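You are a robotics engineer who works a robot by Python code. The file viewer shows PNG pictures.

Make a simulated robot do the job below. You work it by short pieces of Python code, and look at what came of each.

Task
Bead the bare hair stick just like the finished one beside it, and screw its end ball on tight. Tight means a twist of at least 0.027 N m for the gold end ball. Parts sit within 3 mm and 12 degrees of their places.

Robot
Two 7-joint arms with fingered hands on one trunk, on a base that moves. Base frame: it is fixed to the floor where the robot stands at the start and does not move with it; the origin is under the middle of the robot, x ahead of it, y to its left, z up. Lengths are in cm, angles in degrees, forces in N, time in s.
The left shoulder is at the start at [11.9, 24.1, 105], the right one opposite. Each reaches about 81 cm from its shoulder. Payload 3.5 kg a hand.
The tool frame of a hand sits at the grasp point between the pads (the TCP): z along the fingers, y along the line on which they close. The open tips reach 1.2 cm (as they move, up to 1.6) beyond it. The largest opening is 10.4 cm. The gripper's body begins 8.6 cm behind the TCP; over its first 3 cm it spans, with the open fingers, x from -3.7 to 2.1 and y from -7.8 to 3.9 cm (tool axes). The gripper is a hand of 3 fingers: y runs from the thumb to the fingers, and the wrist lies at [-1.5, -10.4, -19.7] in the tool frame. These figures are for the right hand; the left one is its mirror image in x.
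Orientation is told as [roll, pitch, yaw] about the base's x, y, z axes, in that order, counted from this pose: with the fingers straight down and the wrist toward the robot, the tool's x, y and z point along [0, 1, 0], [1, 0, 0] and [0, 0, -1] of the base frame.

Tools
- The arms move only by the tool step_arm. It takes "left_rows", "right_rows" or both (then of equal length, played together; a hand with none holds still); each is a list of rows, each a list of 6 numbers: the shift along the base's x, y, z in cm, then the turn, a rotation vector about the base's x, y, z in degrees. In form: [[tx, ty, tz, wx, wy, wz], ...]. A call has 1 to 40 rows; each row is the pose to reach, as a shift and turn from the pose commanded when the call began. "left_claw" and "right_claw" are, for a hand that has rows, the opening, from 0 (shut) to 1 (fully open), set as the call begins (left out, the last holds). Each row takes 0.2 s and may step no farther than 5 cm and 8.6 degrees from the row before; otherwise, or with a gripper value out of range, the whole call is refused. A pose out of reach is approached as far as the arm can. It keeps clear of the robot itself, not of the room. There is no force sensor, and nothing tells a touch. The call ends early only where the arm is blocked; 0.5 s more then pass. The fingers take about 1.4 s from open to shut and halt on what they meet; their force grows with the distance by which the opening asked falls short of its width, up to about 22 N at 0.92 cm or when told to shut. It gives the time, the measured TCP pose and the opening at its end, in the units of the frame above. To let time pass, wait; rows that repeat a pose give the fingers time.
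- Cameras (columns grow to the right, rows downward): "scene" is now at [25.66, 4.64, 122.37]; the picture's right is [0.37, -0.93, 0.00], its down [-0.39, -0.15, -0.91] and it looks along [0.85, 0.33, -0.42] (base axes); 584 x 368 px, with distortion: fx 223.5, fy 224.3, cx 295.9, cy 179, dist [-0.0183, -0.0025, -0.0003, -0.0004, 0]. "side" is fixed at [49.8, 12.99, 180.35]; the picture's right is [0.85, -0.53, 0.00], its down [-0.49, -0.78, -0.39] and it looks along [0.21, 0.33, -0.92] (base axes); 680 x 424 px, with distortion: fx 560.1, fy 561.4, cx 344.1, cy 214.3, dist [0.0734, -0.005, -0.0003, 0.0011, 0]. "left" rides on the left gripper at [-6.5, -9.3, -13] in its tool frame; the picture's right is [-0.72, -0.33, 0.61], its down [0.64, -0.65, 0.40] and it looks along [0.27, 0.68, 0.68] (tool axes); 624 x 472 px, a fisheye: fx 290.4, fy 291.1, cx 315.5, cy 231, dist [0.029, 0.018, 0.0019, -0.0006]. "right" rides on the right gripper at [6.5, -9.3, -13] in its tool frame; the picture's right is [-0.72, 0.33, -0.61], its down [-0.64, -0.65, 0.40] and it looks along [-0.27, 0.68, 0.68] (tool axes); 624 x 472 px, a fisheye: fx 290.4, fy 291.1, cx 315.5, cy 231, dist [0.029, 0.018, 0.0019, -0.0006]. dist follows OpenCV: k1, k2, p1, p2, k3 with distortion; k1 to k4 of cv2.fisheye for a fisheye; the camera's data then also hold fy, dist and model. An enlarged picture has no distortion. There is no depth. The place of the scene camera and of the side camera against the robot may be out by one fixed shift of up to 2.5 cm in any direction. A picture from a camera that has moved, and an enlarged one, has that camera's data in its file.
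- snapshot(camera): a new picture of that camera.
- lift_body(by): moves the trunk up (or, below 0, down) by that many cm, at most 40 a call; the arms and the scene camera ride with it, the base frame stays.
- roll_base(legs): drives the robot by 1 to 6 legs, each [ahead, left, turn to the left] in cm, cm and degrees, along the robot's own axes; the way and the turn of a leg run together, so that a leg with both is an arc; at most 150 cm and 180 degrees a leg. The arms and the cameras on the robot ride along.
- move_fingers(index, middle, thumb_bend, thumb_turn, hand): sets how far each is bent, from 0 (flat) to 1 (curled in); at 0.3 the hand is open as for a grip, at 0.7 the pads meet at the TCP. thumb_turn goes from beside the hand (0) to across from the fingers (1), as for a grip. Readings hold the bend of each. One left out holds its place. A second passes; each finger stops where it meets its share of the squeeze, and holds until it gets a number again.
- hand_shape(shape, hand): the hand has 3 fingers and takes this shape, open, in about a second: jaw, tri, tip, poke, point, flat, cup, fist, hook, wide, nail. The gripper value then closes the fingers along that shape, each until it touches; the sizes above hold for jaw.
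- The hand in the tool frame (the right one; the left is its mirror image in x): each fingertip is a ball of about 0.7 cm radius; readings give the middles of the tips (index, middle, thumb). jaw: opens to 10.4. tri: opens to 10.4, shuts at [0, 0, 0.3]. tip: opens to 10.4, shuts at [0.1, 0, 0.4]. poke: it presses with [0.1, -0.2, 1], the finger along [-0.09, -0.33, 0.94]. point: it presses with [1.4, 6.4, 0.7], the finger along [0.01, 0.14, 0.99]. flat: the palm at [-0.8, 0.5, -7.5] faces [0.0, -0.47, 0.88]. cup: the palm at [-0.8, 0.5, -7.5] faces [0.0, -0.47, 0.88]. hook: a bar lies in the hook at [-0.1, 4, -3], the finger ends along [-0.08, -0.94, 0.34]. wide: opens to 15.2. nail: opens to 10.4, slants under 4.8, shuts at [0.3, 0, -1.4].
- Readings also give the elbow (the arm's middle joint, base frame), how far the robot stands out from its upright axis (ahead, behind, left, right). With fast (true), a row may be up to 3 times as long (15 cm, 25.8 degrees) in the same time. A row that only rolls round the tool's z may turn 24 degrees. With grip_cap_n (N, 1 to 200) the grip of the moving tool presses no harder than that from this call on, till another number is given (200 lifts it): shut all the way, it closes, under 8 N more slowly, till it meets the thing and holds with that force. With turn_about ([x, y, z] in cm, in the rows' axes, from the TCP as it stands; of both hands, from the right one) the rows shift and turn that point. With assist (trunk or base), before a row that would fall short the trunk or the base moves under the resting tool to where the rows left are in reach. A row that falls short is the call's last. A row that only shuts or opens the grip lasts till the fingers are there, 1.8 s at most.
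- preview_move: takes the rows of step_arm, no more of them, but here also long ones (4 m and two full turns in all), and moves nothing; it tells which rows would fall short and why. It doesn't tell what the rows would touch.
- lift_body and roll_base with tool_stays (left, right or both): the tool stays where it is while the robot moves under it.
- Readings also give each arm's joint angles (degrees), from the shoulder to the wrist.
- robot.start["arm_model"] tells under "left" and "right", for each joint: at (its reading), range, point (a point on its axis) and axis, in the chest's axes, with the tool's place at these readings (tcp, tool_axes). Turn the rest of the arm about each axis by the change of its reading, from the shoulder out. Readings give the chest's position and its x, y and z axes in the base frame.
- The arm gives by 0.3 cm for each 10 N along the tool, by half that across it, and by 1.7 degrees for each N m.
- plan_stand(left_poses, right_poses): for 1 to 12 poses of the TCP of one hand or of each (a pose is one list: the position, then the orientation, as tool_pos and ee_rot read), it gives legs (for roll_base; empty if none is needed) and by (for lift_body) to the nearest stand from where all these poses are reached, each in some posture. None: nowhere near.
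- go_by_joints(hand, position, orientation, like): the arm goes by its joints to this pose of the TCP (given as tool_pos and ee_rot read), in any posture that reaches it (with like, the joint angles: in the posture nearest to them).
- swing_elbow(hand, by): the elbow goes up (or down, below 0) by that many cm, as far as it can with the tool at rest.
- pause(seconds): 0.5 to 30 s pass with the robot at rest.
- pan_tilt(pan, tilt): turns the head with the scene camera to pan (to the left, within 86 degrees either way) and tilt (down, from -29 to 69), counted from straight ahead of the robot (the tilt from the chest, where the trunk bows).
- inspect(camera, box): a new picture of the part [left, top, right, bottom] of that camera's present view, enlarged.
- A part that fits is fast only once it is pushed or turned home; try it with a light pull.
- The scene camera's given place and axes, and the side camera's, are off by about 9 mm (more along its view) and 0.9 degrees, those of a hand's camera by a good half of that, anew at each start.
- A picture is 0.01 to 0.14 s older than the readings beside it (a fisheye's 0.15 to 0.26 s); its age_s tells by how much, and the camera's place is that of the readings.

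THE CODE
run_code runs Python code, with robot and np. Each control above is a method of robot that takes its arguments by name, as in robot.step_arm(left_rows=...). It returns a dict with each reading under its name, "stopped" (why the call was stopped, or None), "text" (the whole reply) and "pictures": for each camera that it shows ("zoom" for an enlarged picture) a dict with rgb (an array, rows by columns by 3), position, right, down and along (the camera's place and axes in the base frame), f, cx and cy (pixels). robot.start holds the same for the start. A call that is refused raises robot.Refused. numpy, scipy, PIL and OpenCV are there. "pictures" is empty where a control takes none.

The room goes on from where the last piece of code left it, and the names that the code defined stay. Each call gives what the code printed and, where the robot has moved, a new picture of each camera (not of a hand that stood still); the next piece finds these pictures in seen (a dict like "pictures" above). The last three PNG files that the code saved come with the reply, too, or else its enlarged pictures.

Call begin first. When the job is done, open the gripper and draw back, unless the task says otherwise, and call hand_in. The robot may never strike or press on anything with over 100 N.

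Request:
begin()

```text
The code runs in /workdir/runs/start0.
t: 0.0
left_tool_pos: [38.68, 44.3, 115.26]
left_ee_rot: [0.0, 0.0, 0.0]
left_gripper_width: 10.37
left_shape: jaw
left_bend: [0.3, 0.3, 0.3, 0.97]
left_fingertips: [[-0.57, 5.71, 0.4], [1.18, 5.98, 0.37], [0.01, -5.85, 0.28]]
left_joint angles: [38.3, 104.5, 30.2, 103.4, 107.4, -100.8, 20.7]
left_elbow: [10.78, 52.91, 114.27]
right_tool_pos: [48.16, 4.92, 118.65]
right_ee_rot: [-0.1, -0.1, 0.0]
right_gripper_width: 10.38
right_shape: jaw
right_bend: [0.3, 0.3, 0.3, 0.97]
right_fingertips: [[0.64, 5.81, 0.37], [-1.11, 5.89, 0.37], [0.02, -5.88, 0.16]]
right_joint angles: [140.3, -3.0, -62.6, 72.2, 78.0, -115.2, 71.8]
right_elbow: [35.95, -19.81, 122.89]
trunk travel left (down, up): [-15.0, 60.4]
robot x, y, heading: [-0.2, -0.01, -0.3]
stands out: [55.7, 24.0, 59.6, 30.1]
chest position: [10.04, 0.08, 105.61]
chest axes: [[0.9606, 0.0, -0.2779], [0.0, 1.0, 0.0], [0.2779, 0.0, 0.9606]]
head pan, tilt: [21.5, 24.6]
at 0 s; pictures: scene, right, left, side
```

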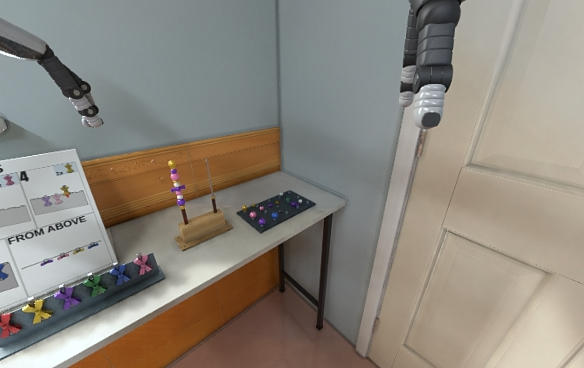

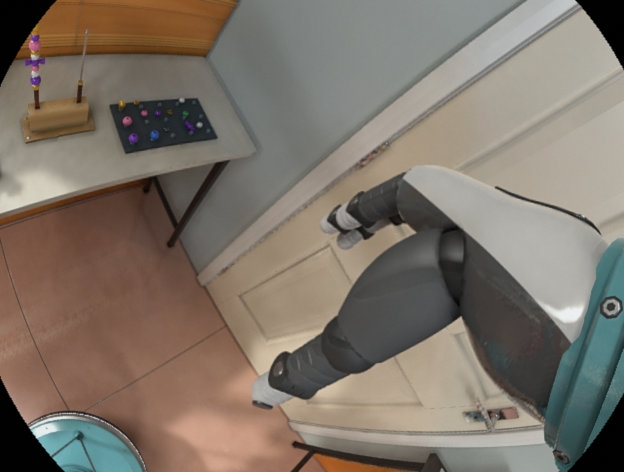

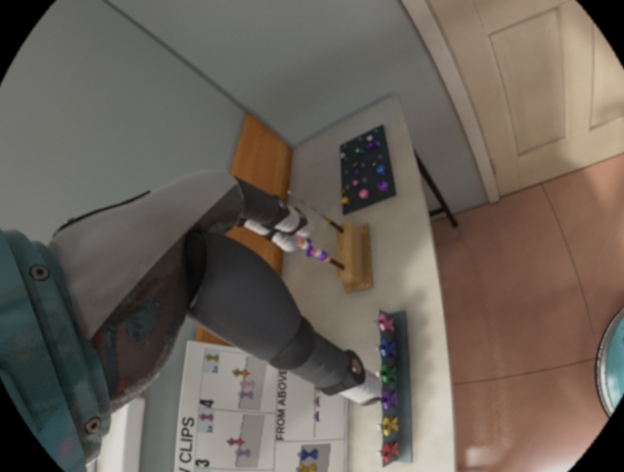

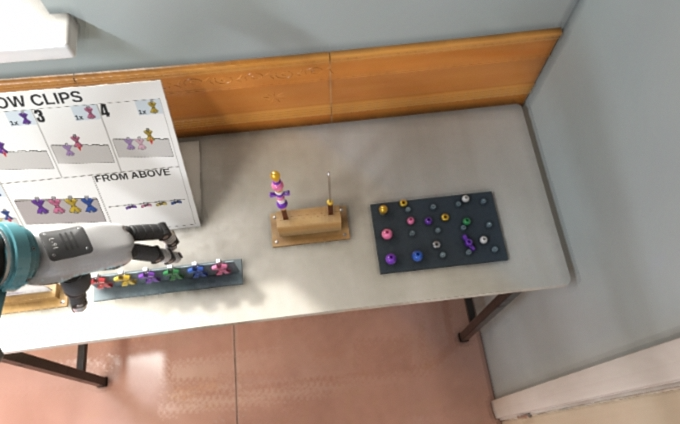

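```python
from PIL import Image
print(robot.start.keys())
print(robot.start['arm_model'])
for k,p in robot.start['pictures'].items():
    print(k,{a:b for a,b in p.items() if a!='rgb'})
def save(p,name):
    Image.fromarray(p['rgb']).save(name)
r=robot.inspect(camera='side',box=[360,175,520,285]); save(r['pictures']['zoom'],'a.png'); print({a:b for a,b in r['pictures']['zoom'].items() if a!='rgb'}, r['pictures']['zoom']['rgb'].shape)
r=robot.inspect(camera='side',box=[250,160,370,255]); save(r['pictures']['zoom'],'b.png')
r=robot.inspect(camera='scene',box=[150,150,250,260]); save(r['pictures']['zoom'],'c.png')
print(r['text'])
```

```text
dict_keys(['stopped', 'text', 't', 'left_tool_pos', 'left_ee_rot', 'left_gripper_width', 'left_shape', 'left_bend', 'left_fingertips', 'left_joint angles', 'left_elbow', 'right_tool_pos', 'right_ee_rot', 'right_gripper_width', 'right_shape', 'right_bend', 'right_fingertips', 'right_joint angles', 'right_elbow', 'trunk travel left (down, up)', 'robot x, y, heading', 'stands out', 'chest position', 'chest axes', 'head pan, tilt', 'pictures', 'arm_model'])
{'left': {'at': [38.33, 104.49, 30.22, 103.42, 107.4, -100.81, 20.71], 'range': [[-66.0, 170.0], [-23.0, 147.0], [-147.0, 147.0], [2.0, 144.0], [-164.0, 164.0], [-115.0, 115.0], [-172.0, 172.0]], 'point': [[2.0, 17.35, 0.0], [2.0, 24.05, 0.0], [0.6, 32.81, 1.78], [-1.6, 52.89, 8.56], [1.79, 52.42, 17.27], [9.39, 45.85, 33.31], [13.79, 45.85, 30.01]], 'axis': [[0.0, -1.0, 0.0], [0.7844, 0.0, 0.6202], [0.1552, -0.9682, -0.1962], [0.9137, 0.2162, -0.3441], [-0.4014, 0.3471, -0.8476], [-0.2124, -0.9355, -0.2825], [-0.7999, 0.0004, 0.6001]], 'slides': [False, False, False, False, False, False, False], 'tcp': [24.9, 44.33, 17.27], 'tool_axes': [[0.0003, 1.0, -0.0003], [0.9607, -0.0001, 0.2777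], [0.2777, -0.0004, -0.9607]]}, 'right': {'at': [140.25, -3.0, -62.57, 72.22, 77.95, -115.16, 71.77], 'range': [[-66.0, 170.0], [-23.0, 147.0], [-147.0, 147.0], [2.0, 144.0], [-164.0, 164.0], [-115.0, 115.0], [-172.0, 172.0]], 'point': [[2.0, -17.35, 0.0], [2.0, -24.05, 0.0], [7.78, -23.58, 6.95], [20.16, -19.93, 23.9], [20.72, -12.9, 30.06], [17.49, 3.38, 39.16], [21.89, 3.38, 35.86]], 'axis': [[0.0, -1.0, 0.0], [0.7688, 0.0, -0.6394], [0.6386, 0.0523, 0.7678], [-0.667, -0.46, 0.5861], [-0.1705, 0.86, 0.481], [0.5701, -0.312, 0.76], [0.7999, -0.0002, -0.6001]], 'slides': [False, False, False, False, False, False, False], 'tcp': [33.0, 4.88, 23.11], 'tool_axes': [[-0.0003, 1.0, -0.0008], [0.9607, 0.0005, 0.2777], [0.2777, -0.0007, -0.9607]]}}
scene {'position': array([ 25.66,   4.64, 122.37]), 'right': array([ 0.3665, -0.9304,  0.    ]), 'down': array([-0.3871, -0.1525, -0.9093]), 'along': array([ 0.8461,  0.3333, -0.4161]), 'f': 223.5, 'cx': 295.9, 'cy': 179.0, 'fy': 224.3, 'dist': array([-0.0183, -0.0025, -0.0003, -0.0004,  0.    ]), 'model': 'radial', 'age_s': 0.124}
right {'position': array([ 38.57,  11.19, 131.84]), 'right': array([ 0.3261, -0.7185,  0.6143]), 'down': array([-0.6527, -0.6413, -0.4034]), 'along': array([ 0.6839, -0.2694, -0.678 ]), 'f': 290.4, 'cx': 315.5, 'cy': 231.0, 'fy': 291.1, 'dist': array([ 0.029 ,  0.018 ,  0.0019, -0.0006]), 'model': 'fisheye', 'age_s': 0.22}
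left {'position': array([ 29.4 ,  37.82, 128.24]), 'right': array([-0.3257, -0.7196, -0.6132]), 'down': array([-0.653 ,  0.6403, -0.4045]), 'along': array([ 0.6836,  0.2687, -0.6786]), 'f': 290.4, 'cx': 315.5, 'cy': 231.0, 'fy': 291.1, 'dist': array([ 0.029 ,  0.018 ,  0.0019, -0.0006]), 'model': 'fisheye', 'age_s': 0.22}
side {'position': array([ 49.8 ,  12.99, 180.35]), 'right': array([ 0.8456, -0.5338,  0.    ]), 'down': array([-0.4923, -0.7798, -0.3867]), 'along': array([ 0.2064,  0.327 , -0.9222]), 'f': 560.1, 'cx': 344.1, 'cy': 214.3, 'fy': 561.4, 'dist': array([ 0.0734, -0.005 , -0.0003,  0.0011,  0.    ]), 'model': 'radial', 'age_s': 0.112}
{'position': array([ 49.8 ,  12.99, 180.35]), 'right': array([ 0.8456, -0.5338,  0.    ]), 'down': array([-0.4923, -0.7798, -0.3867]), 'along': array([ 0.2064,  0.327 , -0.9222]), 'f': 2163.3, 'cx': -27.7, 'cy': 151.3, 'age_s': 0.112} (423, 680, 3)
3.36 times; it has an f, cx and cy of its own
at 0 s; pictures: a.png, b.png, c.png
```

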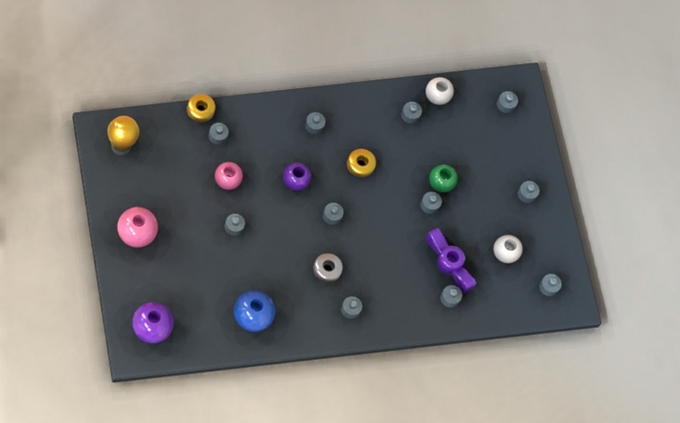

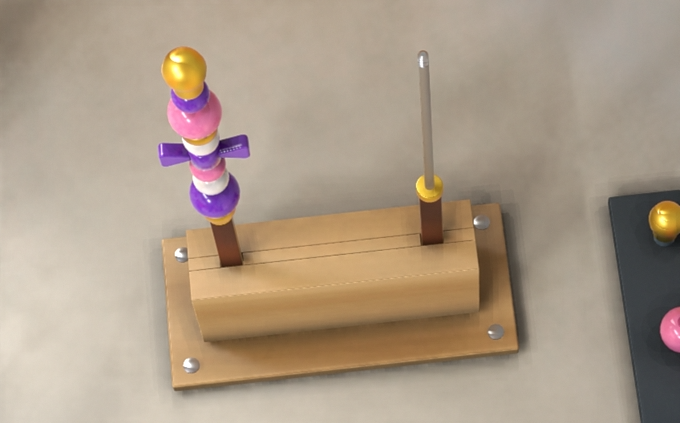

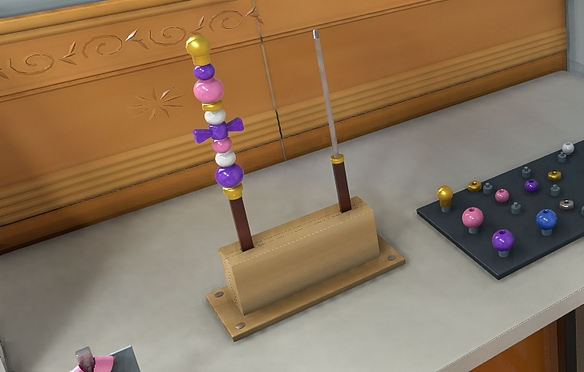

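```python
r=robot.inspect(camera='scene',box=[150,152,210,215]); save(r['pictures']['zoom'],'a.png')
r=robot.inspect(camera='scene',box=[232,182,322,240]); save(r['pictures']['zoom'],'b.png')
r=robot.inspect(camera='right',box=[10,20,230,160]); save(r['pictures']['zoom'],'c.png')
print(r['text'])
```

```text
1.14 times; it has an f, cx and cy of its own
at 0 s; pictures: a.png, b.png, c.png
```

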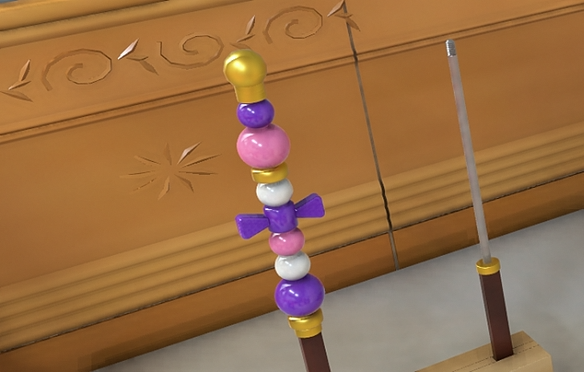

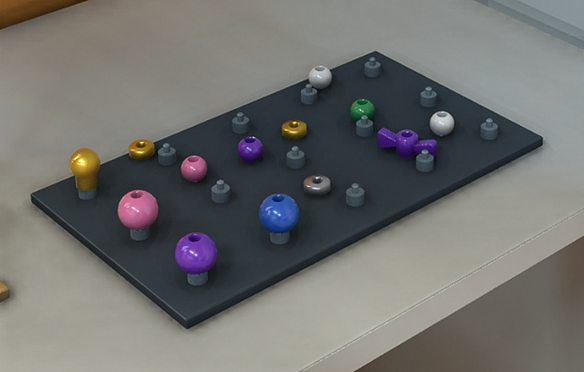

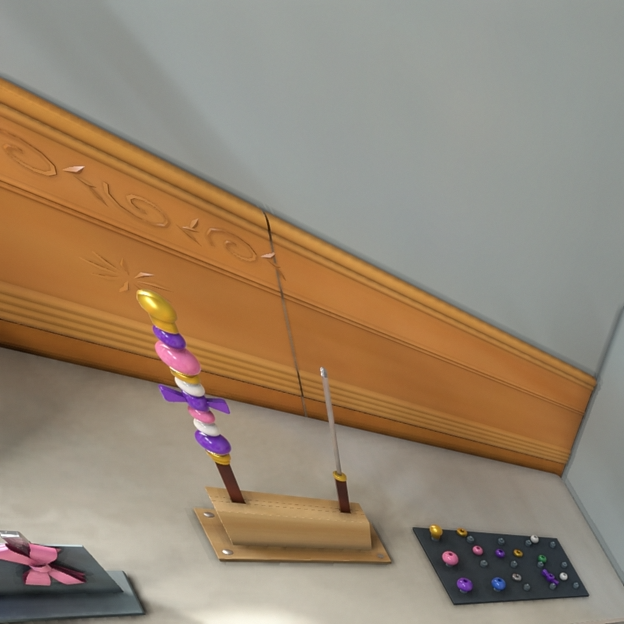

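```python
import cv2
from scipy.spatial.transform import Rotation as Rot
def ray(p,u,v):
    f=p['f']; fy=p.get('fy',f)
    if 'dist' in p and p.get('model'):
        K=np.array([[f,0,p['cx']],[0,fy,p['cy']],[0,0,1.]])
        pt=np.array([[[u,v]]],float)
        if p['model']=='fisheye': x,y=cv2.fisheye.undistortPoints(pt,K,np.array(p['dist'],float))[0,0]
        else: x,y=cv2.undistortPoints(pt,K,np.array(p['dist'],float))[0,0]
    else:
        x=(u-p['cx'])/f; y=(v-p['cy'])/fy
    d=x*np.array(p['right'])+y*np.array(p['down'])+np.array(p['along'])
    return np.array(p['position'],float), d/np.linalg.norm(d)
def proj(p,X):
    X=np.array(X,float)-p['position']
    c=np.array([X@p['right'],X@p['down'],X@p['along']])
    f=p['f']; fy=p.get('fy',f)
    if 'dist' in p and p.get('model'):
        K=np.array([[f,0,p['cx']],[0,fy,p['cy']],[0,0,1.]])
        if p['model']=='fisheye': return cv2.fisheye.projectPoints(c.reshape(1,1,3),np.zeros(3),np.zeros(3),K,np.array(p['dist'],float))[0][0,0]
        return cv2.projectPoints(c.reshape(1,1,3),np.zeros(3),np.zeros(3),K,np.array(p['dist'],float))[0][0,0]
    return np.array([p['cx']+f*c[0]/c[2],p['cy']+fy*c[1]/c[2]])
def tri(rays):
    A=np.zeros((3,3));b=np.zeros(3)
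    for o,d in rays:
        M=np.eye(3)-np.outer(d,d);A+=M;b+=M@o
    X=np.linalg.solve(A,b)
    return X,[round(float(np.linalg.norm(np.cross(X-o,d))),3) for o,d in rays]
def onz(r,z):
    o,d=r; return o+d*(z-o[2])/d[2]
np.set_printoptions(precision=2,suppress=True)
P=robot.start['pictures']
pts={'ball_model':{'side':(275.5,175),'scene':(171,163),'right':(36,31)},
'tip':{'side':(329,173.5),'scene':(206,160),'right':(86,30)},
'collar':{'side':(330,202),'scene':(213.5,199),'right':(80,83)},
'bigpurple':{'side':(391,258.5),'scene':(262,223),'right':(133,139),'left':(383,186)},
'bigpink':{'side':(387,234),'scene':(253,215),'right':(127,121),'left':(363,193)},
'ball':{'side':(383.5,209),'scene':(245,208),'right':(121,103),'left':(345,200)},
'matFL':{'side':(381,274),'scene':(261,233),'right':(126,153),'left':(395,194)},
'matFR':{'side':(507,260),'scene':(316,204),'right':(216,138),'left':(383,125)},
'matBL':{'side':(371,205),'scene':(236.5,213),'right':(110,105),'left':(343,214)},
'matBR':{'side':(493,192),'scene':(290,190),'right':(198,98),'left':(340,146)},
}
for k,v in pts.items():
    print(k,*tri([ray(P[c],*uv) for c,uv in v.items()]))
```

```text
ball_model [ 61.33  51.42 103.02] [0.36, 0.552, 0.849]
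tip [ 68.64  47.89 102.18] [0.353, 0.603, 0.937]
collar [68.98 48.24 90.26] [0.132, 0.786, 0.875]
bigpurple [75.09 36.84 80.02] [0.574, 1.337, 0.789, 0.892]
bigpink [77.03 41.23 80.66] [0.663, 1.354, 0.722, 1.01]
ball [79.09 45.71 81.12] [0.626, 1.427, 0.894, 1.046]
matFL [72.29 35.81 78.43] [0.728, 1.409, 0.755, 1.029]
matFR [93.96 25.23 78.47] [0.554, 1.927, 0.974, 1.241]
matBL [78.08 48.42 79.04] [0.629, 1.219, 0.626, 1.036]
matBR [100.36  38.    78.72] [0.716, 1.676, 0.68, 1.453]
at 0 s; pictures: none, as the robot has not moved
```

```python
import time
th=np.radians(-26)
U=np.array([np.cos(th),np.sin(th),0]);V=np.array([-np.sin(th),np.cos(th),0]);Z=np.array([0,0,1.])
def uv(X): return np.array([X@U,X@V,X[2]])
for n,px in {'FR':(571,280),'BR':(524,104),'front':(236,322),'frontL':(5,352),'back':(330,125)}.items():
    X=onz(ray(P['side'],*px),78); print(n,X,uv(X))
for n,px in {'legR':(462,340),'doorframe':(495,418),'legL':(105,383)}.items():
    X=onz(ray(P['side'],*px),0); print(n,X,uv(X))
for n,px in {'legR':(320,328),'doorframe':(360,353),'corner':(280,288)}.items():
    X=onz(ray(P['scene'],*px),0); print(n,X,uv(X))
for n,px in {'legR':(170,245),'doorframe':(202,285),'door2':(290,420),'leg':(295,472)}.items():
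    X=onz(ray(P['right'],*px),0); print(n,X,uv(X))
r=robot.pan_tilt(pan=-60,tilt=40); save(r['pictures']['scene'],'a.png') if 'scene' in r['pictures'] else save(robot.snapshot(camera='scene')['pictures']['scene'],'a.png')
r=robot.pan_tilt(pan=70,tilt=40); print(r['text'])
```

```text
FR [101.39  15.49  78.  ] [84.34 58.37 78.  ]
BR [118.75  50.33  78.  ] [84.67 97.29 78.  ]
front [44.65 41.83 78.  ] [21.8  57.17 78.  ]
frontL [ 8.46 58.94 78.  ] [-18.24  56.69  78.  ]
back [81.1  68.19 78.  ] [43.01 96.84 78.  ]
legR [98.74 20.52  0.  ] [79.75 61.73  0.  ]
doorframe [93.11 -2.91  0.  ] [84.96 38.2   0.  ]
legL [-1.34 68.81  0.  ] [-31.36  61.26   0.  ]
legR [100.37  20.09   0.  ] [81.4  62.06  0.  ]
doorframe [95.69 -1.62  0.  ] [86.72 40.49  0.  ]
corner [115.41  50.91   0.  ] [81.41 96.35  0.  ]
legR [98.96 22.32  0.  ] [79.16 63.44  0.  ]
doorframe [93.34 -1.55  0.  ] [84.58 39.52  0.  ]
door2 [ 59.35 -74.34   0.  ] [ 85.94 -40.8    0.  ]
leg [ 35.5 -88.8   0. ] [ 70.83 -64.25   0.  ]
t: 4.5
left_tool_pos: [38.68, 44.3, 115.26]
left_ee_rot: [0.0, 0.0, 0.0]
left_gripper_width: 10.37
left_shape: jaw
left_bend: [0.3, 0.3, 0.3, 0.97]
left_fingertips: [[-0.57, 5.71, 0.4], [1.18, 5.98, 0.37], [0.01, -5.85, 0.28]]
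left_joint angles: [38.3, 104.5, 30.2, 103.4, 107.4, -100.8, 20.7]
left_elbow: [10.78, 52.91, 114.27]
right_tool_pos: [48.16, 4.92, 118.65]
right_ee_rot: [-0.1, -0.1, 0.0]
right_gripper_width: 10.38
right_shape: jaw
right_bend: [0.3, 0.3, 0.3, 0.97]
right_fingertips: [[0.64, 5.81, 0.37], [-1.11, 5.89, 0.37], [0.02, -5.88, 0.16]]
right_joint angles: [140.3, -3.0, -62.6, 72.2, 78.0, -115.2, 71.8]
right_elbow: [35.95, -19.81, 122.89]
trunk travel left (down, up): [-15.0, 60.4]
robot x, y, heading: [-0.2, -0.01, -0.3]
stands out: [55.7, 24.0, 59.6, 30.1]
chest position: [10.05, 0.08, 105.61]
chest axes: [[0.9606, 0.0, -0.2779], [0.0, 1.0, 0.0], [0.2779, 0.0, 0.9606]]
head pan, tilt: [70.0, 40.0]
at 4 s; pictures: scene, side, a.png
```

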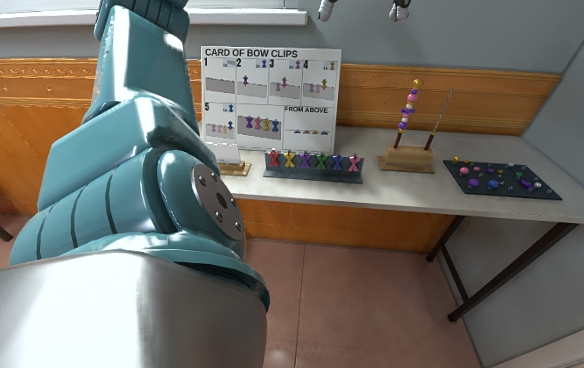

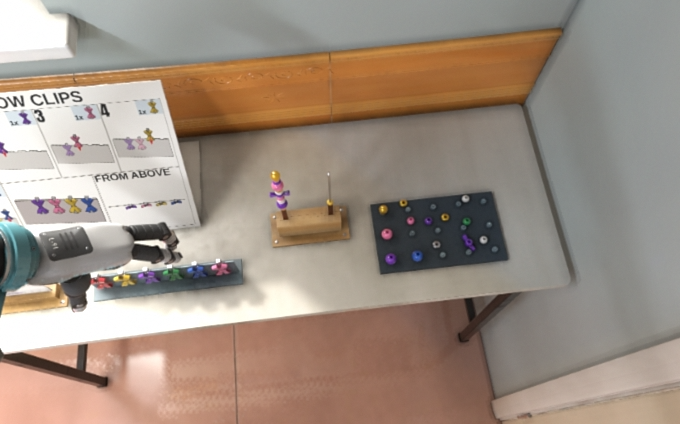

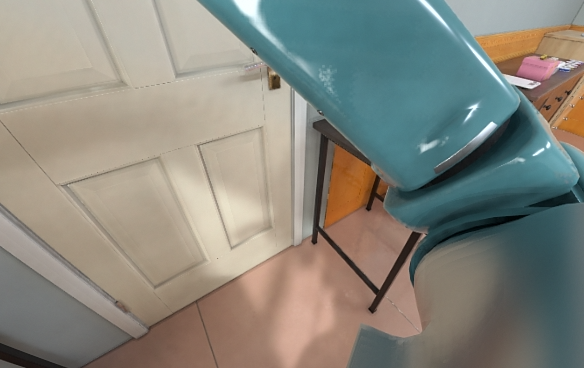

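```python
r=robot.lift_body(by=16)
r=robot.roll_base(legs=[[0,0,64]])
print(r['text'])
```

```text
t: 10.0
left_tool_pos: [-23.58, 53.91, 131.1]
left_ee_rot: [-0.1, 0.1, 64.7]
left_gripper_width: 10.37
left_shape: jaw
left_bend: [0.3, 0.3, 0.3, 0.97]
left_fingertips: [[-0.57, 5.71, 0.4], [1.18, 5.98, 0.37], [0.01, -5.85, 0.28]]
left_joint angles: [20.2, 115.2, 23.6, 96.3, 112.7, -85.6, 15.6]
left_elbow: [-43.72, 26.8, 135.27]
right_tool_pos: [16.14, 45.61, 134.49]
right_ee_rot: [-0.1, 0.1, 64.8]
right_gripper_width: 10.38
right_shape: jaw
right_bend: [0.3, 0.3, 0.3, 0.97]
right_fingertips: [[0.64, 5.81, 0.37], [-1.11, 5.89, 0.37], [0.02, -5.88, 0.16]]
right_joint angles: [125.1, -8.4, -55.2, 59.3, 61.9, -115.1, 58.5]
right_elbow: [29.33, 21.33, 136.49]
trunk travel left (down, up): [-30.8, 44.6]
robot x, y, heading: [-0.12, 0.14, 64.7]
stands out: [55.7, 24.0, 57.9, 30.0]
chest position: [1.83, 3.95, 121.43]
chest axes: [[0.4239, 0.8976, -0.1205], [-0.9042, 0.427, -0.0002], [0.0512, 0.1091, 0.9927]]
head pan, tilt: [70.0, 40.0]
at 10 s; pictures: scene, right, left, side
```

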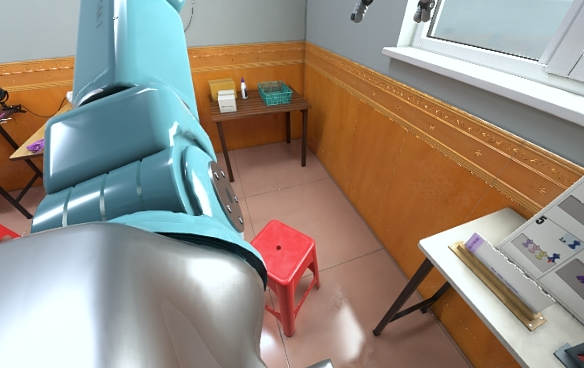

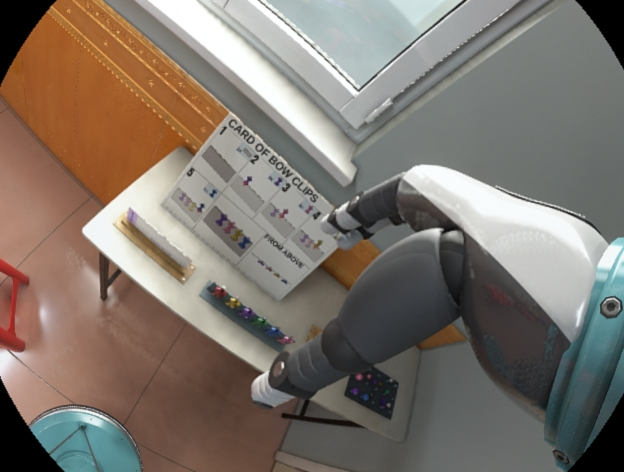

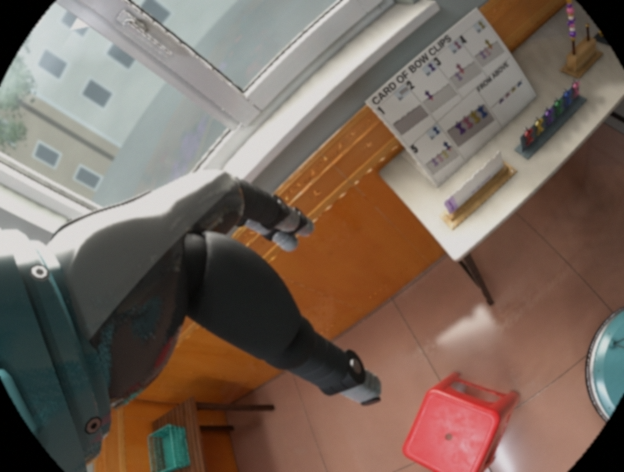

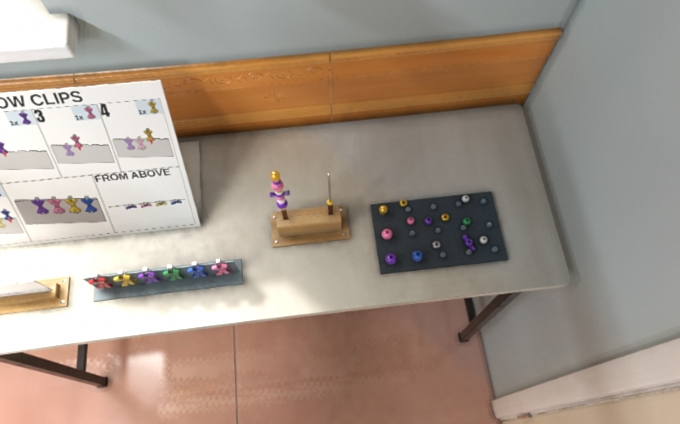

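```python
from scipy.optimize import least_squares
AM=robot.start['arm_model']
R0=np.array([[0,1,0],[1,0,0],[0,0,-1.]]).T
def Rof(rpy): return Rot.from_euler('xyz',rpy,degrees=True).as_matrix()@R0
def rpyof(R): return Rot.from_matrix(R@R0.T).as_euler('xyz',degrees=True)
def fk(hand,q,full=False):
    m=AM[hand]; R=np.eye(3); t=np.zeros(3); pts=[]
    for i in range(7):
        p=np.array(m['point'][i]);a=np.array(m['axis'][i])
        pts.append(R@p+t)
        Ri=Rot.from_rotvec(a/np.linalg.norm(a)*np.radians(q[i]-m['at'][i])).as_matrix()
        t=t+R@(p-Ri@p); R=R@Ri
    T=R@np.array(m['tcp'])+t; RT=R@np.array(m['tool_axes']).T
    return (T,RT,pts) if full else (T,RT)
C=np.array(r['chest position']);CA=np.array(r['chest axes'])
for hand in ['left','right']:
    T,RT=fk(hand,r[hand+'_joint angles'])
    for A in (CA,CA.T): print(hand,C+A@T,rpyof(A@RT),r[hand+'_tool_pos'])
```

```text
left [ 53.97  -6.91 141.73] [  6.35  -9.64 -65.68] [-23.58, 53.91, 131.1]
left [-23.62  54.   131.22] [-0.03  0.17 64.67] [-23.58, 53.91, 131.1]
right [ 21.72 -31.79 142.35] [  6.27  -9.73 -65.57] [16.14, 45.61, 134.49]
right [ 16.09  45.58 134.64] [-0.09  0.09 64.79] [16.14, 45.61, 134.49]
at 10 s; pictures: none, as the robot has not moved
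```

```python
def ik(hand,Tc,Rc,q0=None,n=6,margin=3,seed=0):
    m=AM[hand]; lo=np.array(m['range'])[:,0]+margin; hi=np.array(m['range'])[:,1]-margin
    rng=np.random.default_rng(seed); out=[]
    mid=(lo+hi)/2; half=(hi-lo)/2
    def f(q):
        T,R=fk(hand,q)
        return np.r_[T-Tc,Rot.from_matrix(R@Rc.T).as_rotvec()*30,0.15*((q-mid)/half)**3]
    for i in range(n):
        qq=np.clip(q0,lo+.1,hi-.1) if (i==0 and q0 is not None) else rng.uniform(lo,hi)
        s=least_squares(f,qq,bounds=(lo,hi),max_nfev=60)
        if np.linalg.norm(s.fun[:6])<0.15: out.append((s.cost,s.x))
    out.sort(key=lambda a:a[0])
    return [o[1] for o in out]
def chest_local(zc):
    pitch=np.radians(6.9); 
    return np.array([4.3,0,zc]),Rot.from_euler('y',pitch).as_matrix()
def test(hand,u0,v0,zc,uvz,rpy,q0=None,n=1):
    c,A=chest_local(zc); X=np.array([uvz[1]-v0,-(uvz[0]-u0),uvz[2]])
    s=ik(hand,A.T@(X-c),A.T@Rof(rpy),q0,n)
    if not s: return None
    e=c+A@fk(hand,s[0],True)[2][3]
    return s[0],np.array([u0-e[1],e[0]+v0,e[2]])
t0=time.time()
for (u0,v0,zc) in [(29,22,121.4)]:
  for tgt in [(41,73,103),(52,66,80),(68,76,80)]:
    print(u0,v0,zc,tgt)
    q=np.array([40,30,-20,80,0,-20,0.])
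    for yaw in range(-90,151,30):
        s=test('right',u0,v0,zc,tgt,[0,0,yaw],q,3)
        print(yaw, None if s is None else (s[0].round(),s[1].round()))
print(time.time()-t0)
```

```text
29 22 121.4 (41, 73, 103)
-90 (array([ 120.,    4., -122.,   78.,  -76.,  101.,  -27.]), array([ 53.,  57., 132.]))
-60 (array([ 122.,   12., -118.,   95.,  -92.,   93.,  -43.]), array([ 57.,  56., 133.]))
-30 (array([ 115.,   25., -108.,  109.,   68.,  -90.,  114.]), array([ 63.,  56., 129.]))
0 (array([103.,  37., -94., 115.,  58., -80.,  82.]), array([ 69.,  54., 124.]))
30 (array([ 72.,  39., -56., 113.,  57., -83.,  33.]), array([ 70.,  52., 112.]))
60 (array([ 75.,  40., -58., 102.,  80., -74.,  -5.]), array([ 71.,  52., 114.]))
90 (array([ 86.,  37., -70.,  86., 106., -75., -44.]), array([ 69.,  54., 117.]))
120 (array([101.,  28., -95.,  68., -49.,  84.,  97.]), array([ 65.,  56., 123.]))
150 (array([ 105.,   14., -105.,   49.,  -42.,  102.,   65.]), array([ 58.,  58., 124.]))
29 22 121.4 (52, 66, 80)
-90 (array([  84.,   26., -114.,   95., -115.,   98.,  -14.]), array([ 64.,  55., 114.]))
-60 (array([  12.,   -2.,  -16.,  107.,  -37., -101.,   65.]), array([51., 34., 91.]))
-30 (array([  8.,  14., -20., 116., -16., -90.,  50.]), array([59., 32., 92.]))
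0 (array([ 26.,  49., -49., 118.,  15., -69.,  58.]), array([ 74.,  37., 101.]))
30 (array([ 26.,  54., -46., 113.,  39., -50.,  19.]), array([ 76.,  37., 104.]))
60 (array([ 35.,  55., -50., 102.,  74., -48., -30.]), array([ 77.,  39., 105.]))
90 (array([ 46.,  50., -56.,  88.,  94., -64., -70.]), array([ 74.,  43., 106.]))
120 (array([  78.,   43., -102.,   74.,  -56.,   66.,   76.]), array([ 72.,  51., 113.]))
150 (array([ 77.,  34., -98.,  64., -65.,  85.,  55.]), array([ 67.,  53., 112.]))
29 22 121.4 (68, 76, 80)
-90 (array([ 39.,   1.,   7.,  69., -40., -94.,  77.]), array([54., 47., 97.]))
-60 (array([ 29.,  12.,  -1.,  84., -20., -86.,  57.]), array([59., 42., 95.]))
-30 (array([ 25.,  35., -17.,  91.,  11., -72.,  47.]), array([69., 39., 98.]))
0 (array([ 31.,  52., -35.,  87.,  42., -50.,  24.]), array([ 76.,  39., 104.]))
30 (array([ 36.,  51., -33.,  74.,  75., -50., -31.]), array([ 75.,  40., 105.]))
60 (array([ 67.,  52., -82.,  52., -54.,  53.,  99.]), array([ 75.,  47., 111.]))
90 None
120 None
150 None
19.389747858047485
at 10 s; pictures: none, as the robot has not moved
```

```python
r=robot.roll_base(legs=[[24,-23,-0.7]])
r=robot.pan_tilt(pan=-25,tilt=42)
print(r['text'])
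print(uv(np.r_[r['robot x, y, heading'][:2],0]))
```

```text
t: 14.4
left_tool_pos: [8.44, 65.82, 131.27]
left_ee_rot: [0.0, 0.3, 63.9]
left_gripper_width: 10.37
left_shape: jaw
left_bend: [0.3, 0.3, 0.3, 0.97]
left_fingertips: [[-0.57, 5.71, 0.4], [1.18, 5.98, 0.37], [0.01, -5.85, 0.28]]
left_joint angles: [20.2, 115.2, 23.7, 96.2, 112.7, -85.6, 15.6]
left_elbow: [-11.84, 39.03, 135.32]
right_tool_pos: [48.03, 56.99, 134.66]
right_ee_rot: [0.0, 0.1, 64.0]
right_gripper_width: 10.38
right_shape: jaw
right_bend: [0.3, 0.3, 0.3, 0.97]
right_fingertips: [[0.64, 5.81, 0.37], [-1.11, 5.89, 0.37], [0.02, -5.88, 0.16]]
right_joint angles: [125.0, -8.3, -55.2, 59.4, 61.9, -115.0, 58.5]
right_elbow: [60.84, 32.24, 136.56]
trunk travel left (down, up): [-30.9, 44.6]
robot x, y, heading: [31.09, 11.65, 63.8]
stands out: [55.7, 24.0, 57.8, 30.0]
chest position: [33.16, 15.44, 121.45]
chest axes: [[0.4362, 0.8917, -0.1206], [-0.8983, 0.4394, 0.0], [0.053, 0.1084, 0.9927]]
head pan, tilt: [-25.0, 41.9]
[22.84 24.1   0.  ]
at 14 s; pictures: scene, right, left, side
```

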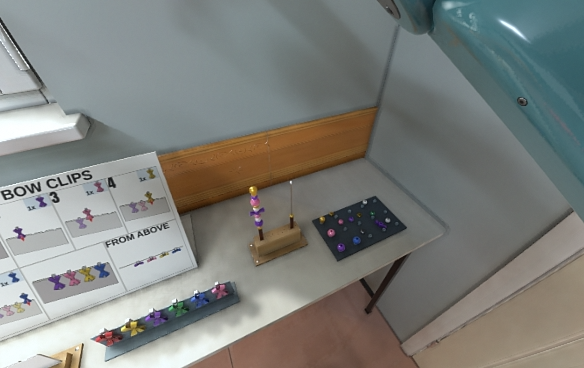

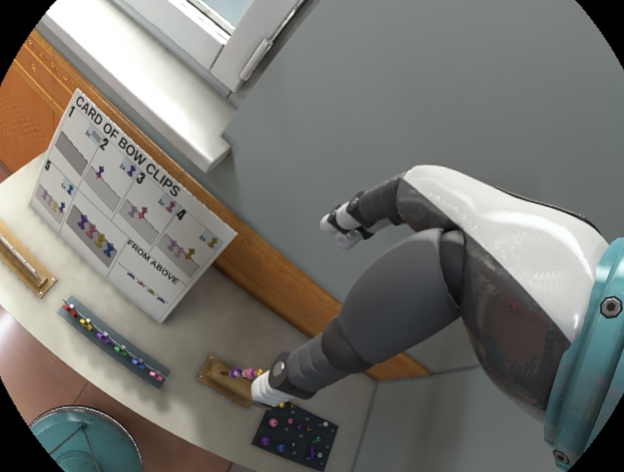

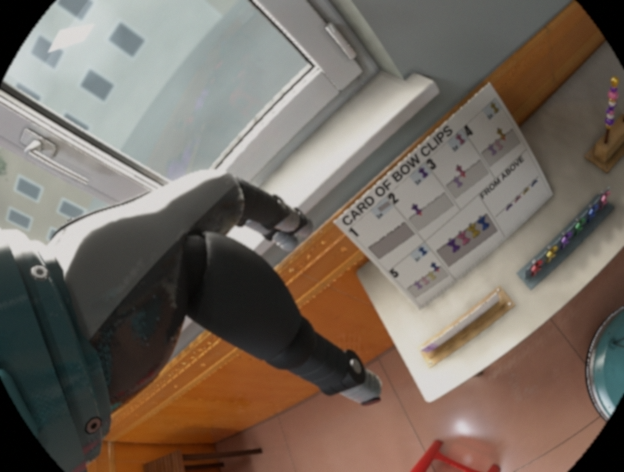

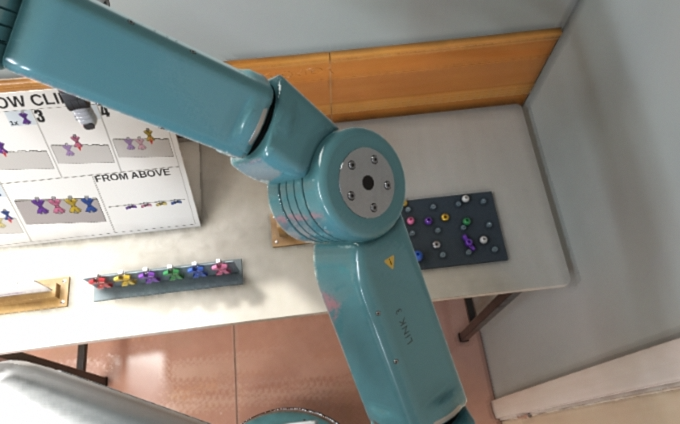

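```python
TB=np.stack([U,V,Z],1)   # table->base
def b_of(x): return TB@np.array(x,float)
def t_of(X): return TB.T@np.array(X,float)
HEAD=64.0
def Rt(roll=0,pitch=0,yaw=0):  # tool orientation in base frame; angles in robot-facing frame
    return Rof([roll,pitch,yaw+HEAD])
last={'r':r}
cmd={h:[np.array(r[h+'_tool_pos'],float),Rof(r[h+'_ee_rot'])] for h in ['left','right']}
def meas(h,rr=None):
    rr=rr or last['r']; return np.array(rr[h+'_tool_pos'],float),Rof(rr[h+'_ee_rot'])
def resync(h): cmd[h]=list(meas(h))
def show(h='right'):
    rr=last['r']; e=np.array(rr[h+'_ee_rot'],float)-[0,0,HEAD]
    print(h,'t',rr['t'],'pos',t_of(rr[h+'_tool_pos']),'cmd',t_of(cmd[h][0]),'rot',e,'w',rr[h+'_gripper_width'],'q',np.round(rr[h+'_joint angles']),'elb',t_of(rr[h+'_elbow']).round(),'stop',rr['stopped'])
def rows_to(h,X,R,step=2.5,astep=6,n=None):
    X0,Rc=cmd[h]; d=X-X0; w=Rot.from_matrix(R@Rc.T).as_rotvec(degrees=True)
    n=n or int(max(1,np.ceil(np.linalg.norm(d)/step),np.ceil(np.linalg.norm(w)/astep)))
    return [list(np.r_[d*k/n,w*k/n]) for k in range(1,n+1)]
def move(h,x=None,R=None,step=2.5,astep=6,claw=None,hold=0,quiet=False,**kw):
    X=cmd[h][0].copy() if x is None else b_of(x); R=cmd[h][1].copy() if R is None else R
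    rows=rows_to(h,X,R,step,astep)
    if len(rows)+hold>40:
        k=len(rows)//2; mid=np.array(rows[k-1])
        rr=move(h,t_of(cmd[h][0]+mid[:3]),Rot.from_rotvec(mid[3:],degrees=True).as_matrix()@cmd[h][1],step,astep,claw,0,True,**kw)
        if rr['stopped']: return rr
        return move(h,t_of(X),R,step,astep,None,hold,quiet,**kw)
    rows+= [rows[-1]]*hold
    a={h+'_rows':[[float(v) for v in row] for row in rows]}
    if claw is not None: a[h+'_claw']=float(claw)
    rr=robot.step_arm(**a,**kw); last['r']=rr
    cmd[h]=[X,R]
    if rr['stopped']:
        print('STOPPED',rr['stopped']); resync(h)
    if not quiet: show(h)
    return rr
def rel(h,d,**kw): return move(h,t_of(cmd[h][0])+np.array(d,float),**kw)
def prev(h,x,R):
    rows=rows_to(h,b_of(x),R,5,8)
    return robot.preview_move(**{h+'_rows':[[float(v) for v in row] for row in rows[:40]]})['text']
print(prev('right',[56,66,112],Rt()))
r=move('right',[50,64,120],Rt())
r=move('right',[58,66,100],Rt())
print(r['text'])
```

```text
every row is in reach
right fingertips at the last pose, as now bent (base frame): [[81.2, 40.2, 111.7], [82.8, 39.5, 111.6], [76.6, 29.4, 111.8]]
right t 17.9 pos [ 50.06  64.06 119.83] cmd [ 50.  64. 120.] rot [0.  0.  0.1] w 10.38 q [122.  69. -74. 130.  89. -96.  60.] elb [ 75.  42. 127.] stop None
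right t 20.2 pos [ 57.96  65.93 100.11] cmd [ 58.  66. 100.] rot [0.  0.1 0. ] w 10.37 q [ 93.  89. -89. 134.  59. -63.  53.] elb [ 77.  34. 121.] stop None
t: 20.2
left_tool_pos: [8.43, 65.81, 131.27]
left_ee_rot: [0.0, 0.3, 63.9]
left_gripper_width: 10.37
left_shape: jaw
left_bend: [0.3, 0.3, 0.3, 0.97]
left_fingertips: [[-0.57, 5.71, 0.4], [1.18, 5.98, 0.37], [0.01, -5.85, 0.28]]
left_joint angles: [20.2, 115.3, 23.7, 96.2, 112.8, -85.7, 15.6]
left_elbow: [-12.07, 39.2, 135.36]
right_tool_pos: [81.0, 33.85, 100.11]
right_ee_rot: [0.0, 0.1, 64.0]
right_gripper_width: 10.37
right_shape: jaw
right_bend: [0.3, 0.3, 0.3, 0.97]
right_fingertips: [[0.64, 5.81, 0.37], [-1.11, 5.89, 0.37], [0.02, -5.88, 0.16]]
right_joint angles: [92.7, 88.7, -88.9, 133.9, 59.2, -63.0, 52.6]
right_elbow: [84.04, -3.49, 121.2]
right joints allow a turn about the tool's z of: [120.0, -220.0]
trunk travel left (down, up): [-30.9, 44.6]
robot x, y, heading: [31.09, 11.65, 63.8]
stands out: [49.5, 24.0, 57.8, 60.6]
chest position: [33.15, 15.44, 121.42]
chest axes: [[0.4362, 0.8917, -0.1208], [-0.8983, 0.4394, -0.0001], [0.053, 0.1086, 0.9927]]
head pan, tilt: [-25.0, 41.9]
at 20 s; pictures: scene, right, side
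```

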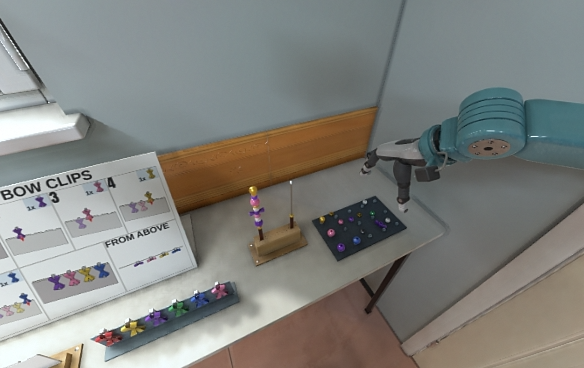

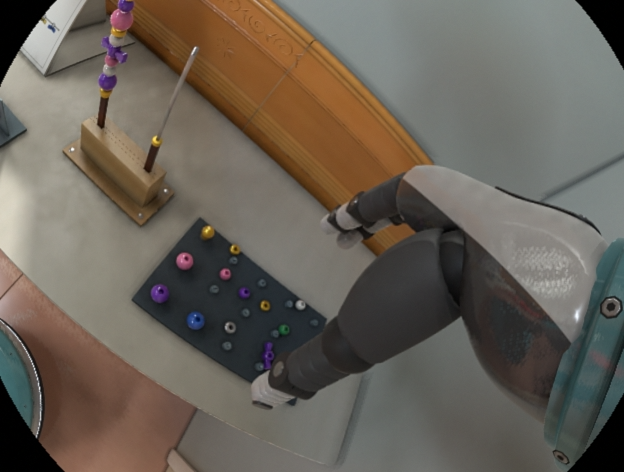

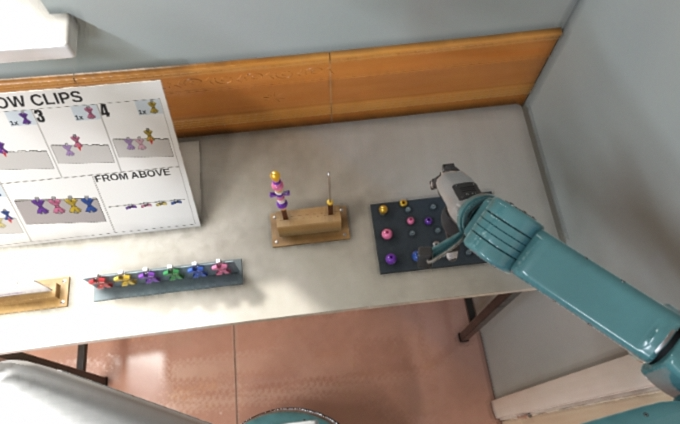

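```python
r=robot.roll_base(legs=[[-2,5,0]],tool_stays='right'); last['r']=r; show()
r=robot.swing_elbow(hand='right',by=-8); last['r']=r; show()
resync('right');resync('left')
r=robot.hand_shape(shape='nail',hand='right'); last['r']=r
r=move('right',[58,66,96],Rt(),claw=0.25,hold=5)
print(r['text'])
```

```text
right t 22.0 pos [ 58.01  65.9  100.09] cmd [ 58.  66. 100.] rot [0.  0.1 0. ] w 10.37 q [ 92.  91. -88. 124.  66. -58.  40.] elb [ 72.  31. 121.] stop None
right t 23.7 pos [ 57.99  65.9  100.13] cmd [ 58.  66. 100.] rot [0. 0. 0.] w 10.37 q [ 92.  91. -87. 124.  66. -58.  40.] elb [ 72.  30. 121.] stop None
right t 26.5 pos [57.89 66.03 95.98] cmd [58. 66. 96.] rot [0.  0.1 0. ] w 2.67 q [ 87.  90. -91. 124.  59. -52.  44.] elb [ 72.  31. 120.] stop None
t: 26.5
left_tool_pos: [2.96, 66.17, 131.2]
left_ee_rot: [0.0, 0.3, 63.9]
left_gripper_width: 10.37
left_shape: jaw
left_bend: [0.3, 0.3, 0.3, 0.97]
left_fingertips: [[-0.57, 5.71, 0.4], [1.18, 5.98, 0.37], [0.01, -5.85, 0.28]]
left_joint angles: [20.2, 115.8, 24.1, 95.5, 113.3, -86.0, 15.2]
left_elbow: [-16.94, 39.6, 134.97]
right_tool_pos: [80.98, 33.97, 95.98]
right_ee_rot: [0.0, 0.1, 64.0]
right_gripper_width: 2.67
right_shape: nail
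right_bend: [0.71, 0.93, 0.5, 1.0]
right_fingertips: [[0.19, 1.9, -1.43], [-0.84, -0.35, -4.8], [0.15, -2.23, -1.5]]
right_joint angles: [87.3, 90.3, -90.8, 123.5, 59.1, -51.9, 44.0]
right_elbow: [78.67, -3.56, 120.26]
right joints allow a turn about the tool's z of: [130.0, -200.0]
trunk travel left (down, up): [-30.4, 45.0]
robot x, y, heading: [25.88, 11.45, 63.8]
stands out: [50.2, 24.0, 57.7, 60.6]
chest position: [27.79, 15.95, 120.89]
chest axes: [[0.436, 0.8913, -0.1244], [-0.8983, 0.4394, 0.0], [0.0547, 0.1118, 0.9922]]
head pan, tilt: [-25.0, 41.9]
at 27 s; pictures: scene, right, left, side
```

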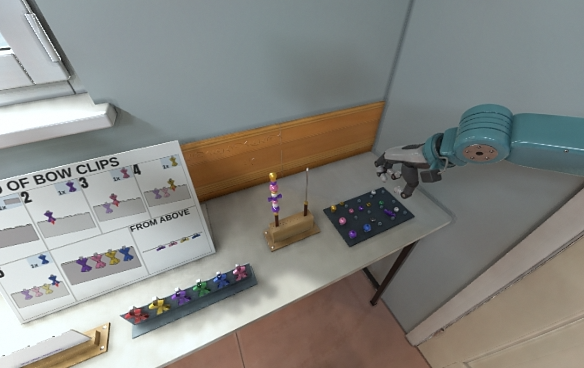

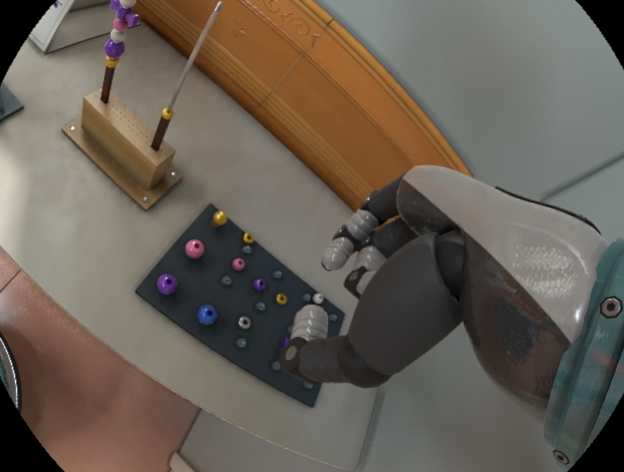

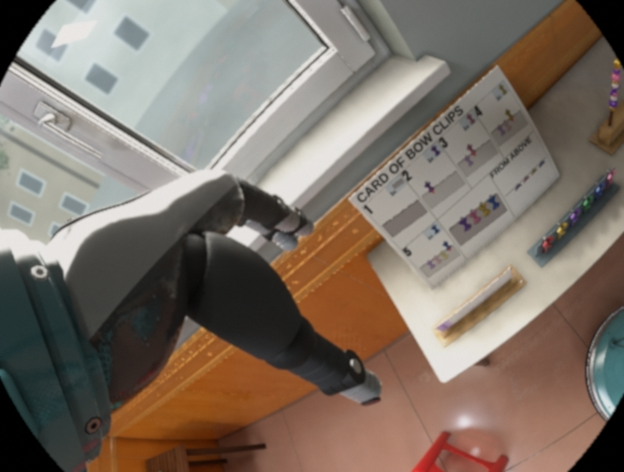

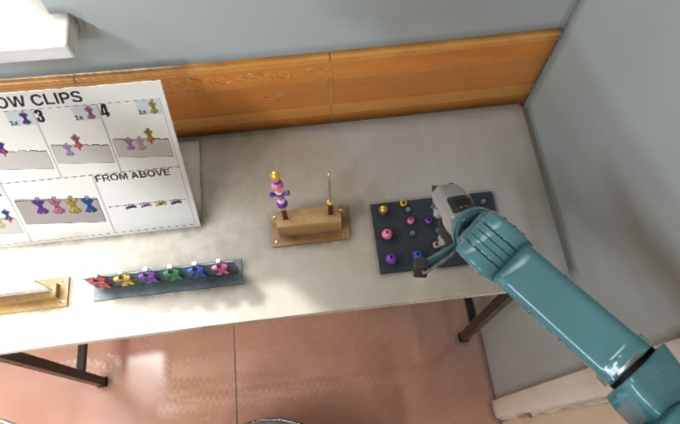

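```python
SZ={'scene':(584,368),'side':(680,424),'left':(624,472),'right':(624,472)}
def snap(cam):
    rr=robot.snapshot(camera=cam); return rr['pictures'][cam]
def virt(p,Xb,half,size=600,up=None):
    # upright pinhole view of pinhole picture p, centred on base point Xb, half width (cm)
    o=np.array(p['position'],float); a=Xb-o; dist=np.linalg.norm(a); a/=dist
    up=Z if up is None else up
    rt=np.cross(a,up); rt/=np.linalg.norm(rt); dn=np.cross(a,rt)
    f=size/2/(half/dist); c=(size-1)/2
    Kv=np.array([[f,0,c],[0,f,c],[0,0,1]]); Rv=np.stack([rt,dn,a])
    Kp=np.array([[p['f'],0,p['cx']],[0,p.get('fy',p['f']),p['cy']],[0,0,1]]); Rp=np.stack([p['right'],p['down'],p['along']])
    H=Kp@Rp@Rv.T@np.linalg.inv(Kv)
    img=cv2.warpPerspective(p['rgb'],H,(size,size),flags=cv2.INTER_CUBIC|cv2.WARP_INVERSE_MAP)
    return dict(rgb=img,position=o,right=rt,down=dn,along=a,f=f,cx=c,cy=c)
def zoom(cam,x,half,base=None):
    base=base or snap(cam); Xb=b_of(x); o=base['position']; a=Xb-o; a/=np.linalg.norm(a)
    rt=np.cross(a,Z); rt/=np.linalg.norm(rt); dn=np.cross(a,rt)
    px=np.array([proj(base,Xb+half*(np.cos(t)*rt+np.sin(t)*dn)*1.15) for t in np.linspace(0,2*np.pi,16)])
    W,H=SZ[cam]
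    box=[max(0,int(px[:,0].min())),max(0,int(px[:,1].min())),min(W,int(px[:,0].max())+1),min(H,int(px[:,1].max())+1)]
    z=robot.inspect(camera=cam,box=box)['pictures']['zoom']
    return z
def look(cam,x,half,size=600,base=None):
    return virt(zoom(cam,x,half,base),b_of(x),half,size)
def sheet(ims,name,cols=None):
    ims=[i['rgb'] if isinstance(i,dict) else i for i in ims]
    cols=cols or len(ims); h=max(i.shape[0] for i in ims); w=max(i.shape[1] for i in ims)
    rows=-(-len(ims)//cols); S=np.zeros((rows*h,cols*w,3),np.uint8)
    for k,i in enumerate(ims): S[(k//cols)*h:(k//cols)*h+i.shape[0],(k%cols)*w:(k%cols)*w+i.shape[1]]=i
    Image.fromarray(S).save(name)
b=snap('right')
z=zoom('right',[55,71,79],7,b); print({a:b for a,b in z.items() if a!='rgb'},z['rgb'].shape); print({a:c for a,c in b.items() if a!='rgb'})
sheet([virt(z,b_of([55,71,79]),7,800)],'a.png')
sheet([look('right',[32.5,73,93],4,700,b),look('right',[41,73,96],7,700,b)],'b.png')
z=robot.inspect(camera='right',box=[270,230,380,360])['pictures']['zoom']; save(z,'c.png')
```

```text
{'position': array([ 70.93,  28.34, 109.13]), 'right': array([ 0.79, -0.02,  0.61]), 'down': array([ 0.29, -0.87, -0.4 ]), 'along': array([ 0.54,  0.5 , -0.68]), 'f': 1076.0, 'cx': 733.9, 'cy': 111.4, 'age_s': 0.209} (624, 624, 3)
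{'position': array([ 70.93,  28.34, 109.13]), 'right': array([ 0.79, -0.02,  0.61]), 'down': array([ 0.29, -0.87, -0.4 ]), 'along': array([ 0.54,  0.5 , -0.68]), 'f': 290.4, 'cx': 315.5, 'cy': 231.0, 'fy': 291.1, 'dist': array([ 0.03,  0.02,  0.  , -0.  ]), 'model': 'fisheye', 'age_s': 0.209}
at 27 s; pictures: a.png, b.png, c.png
```

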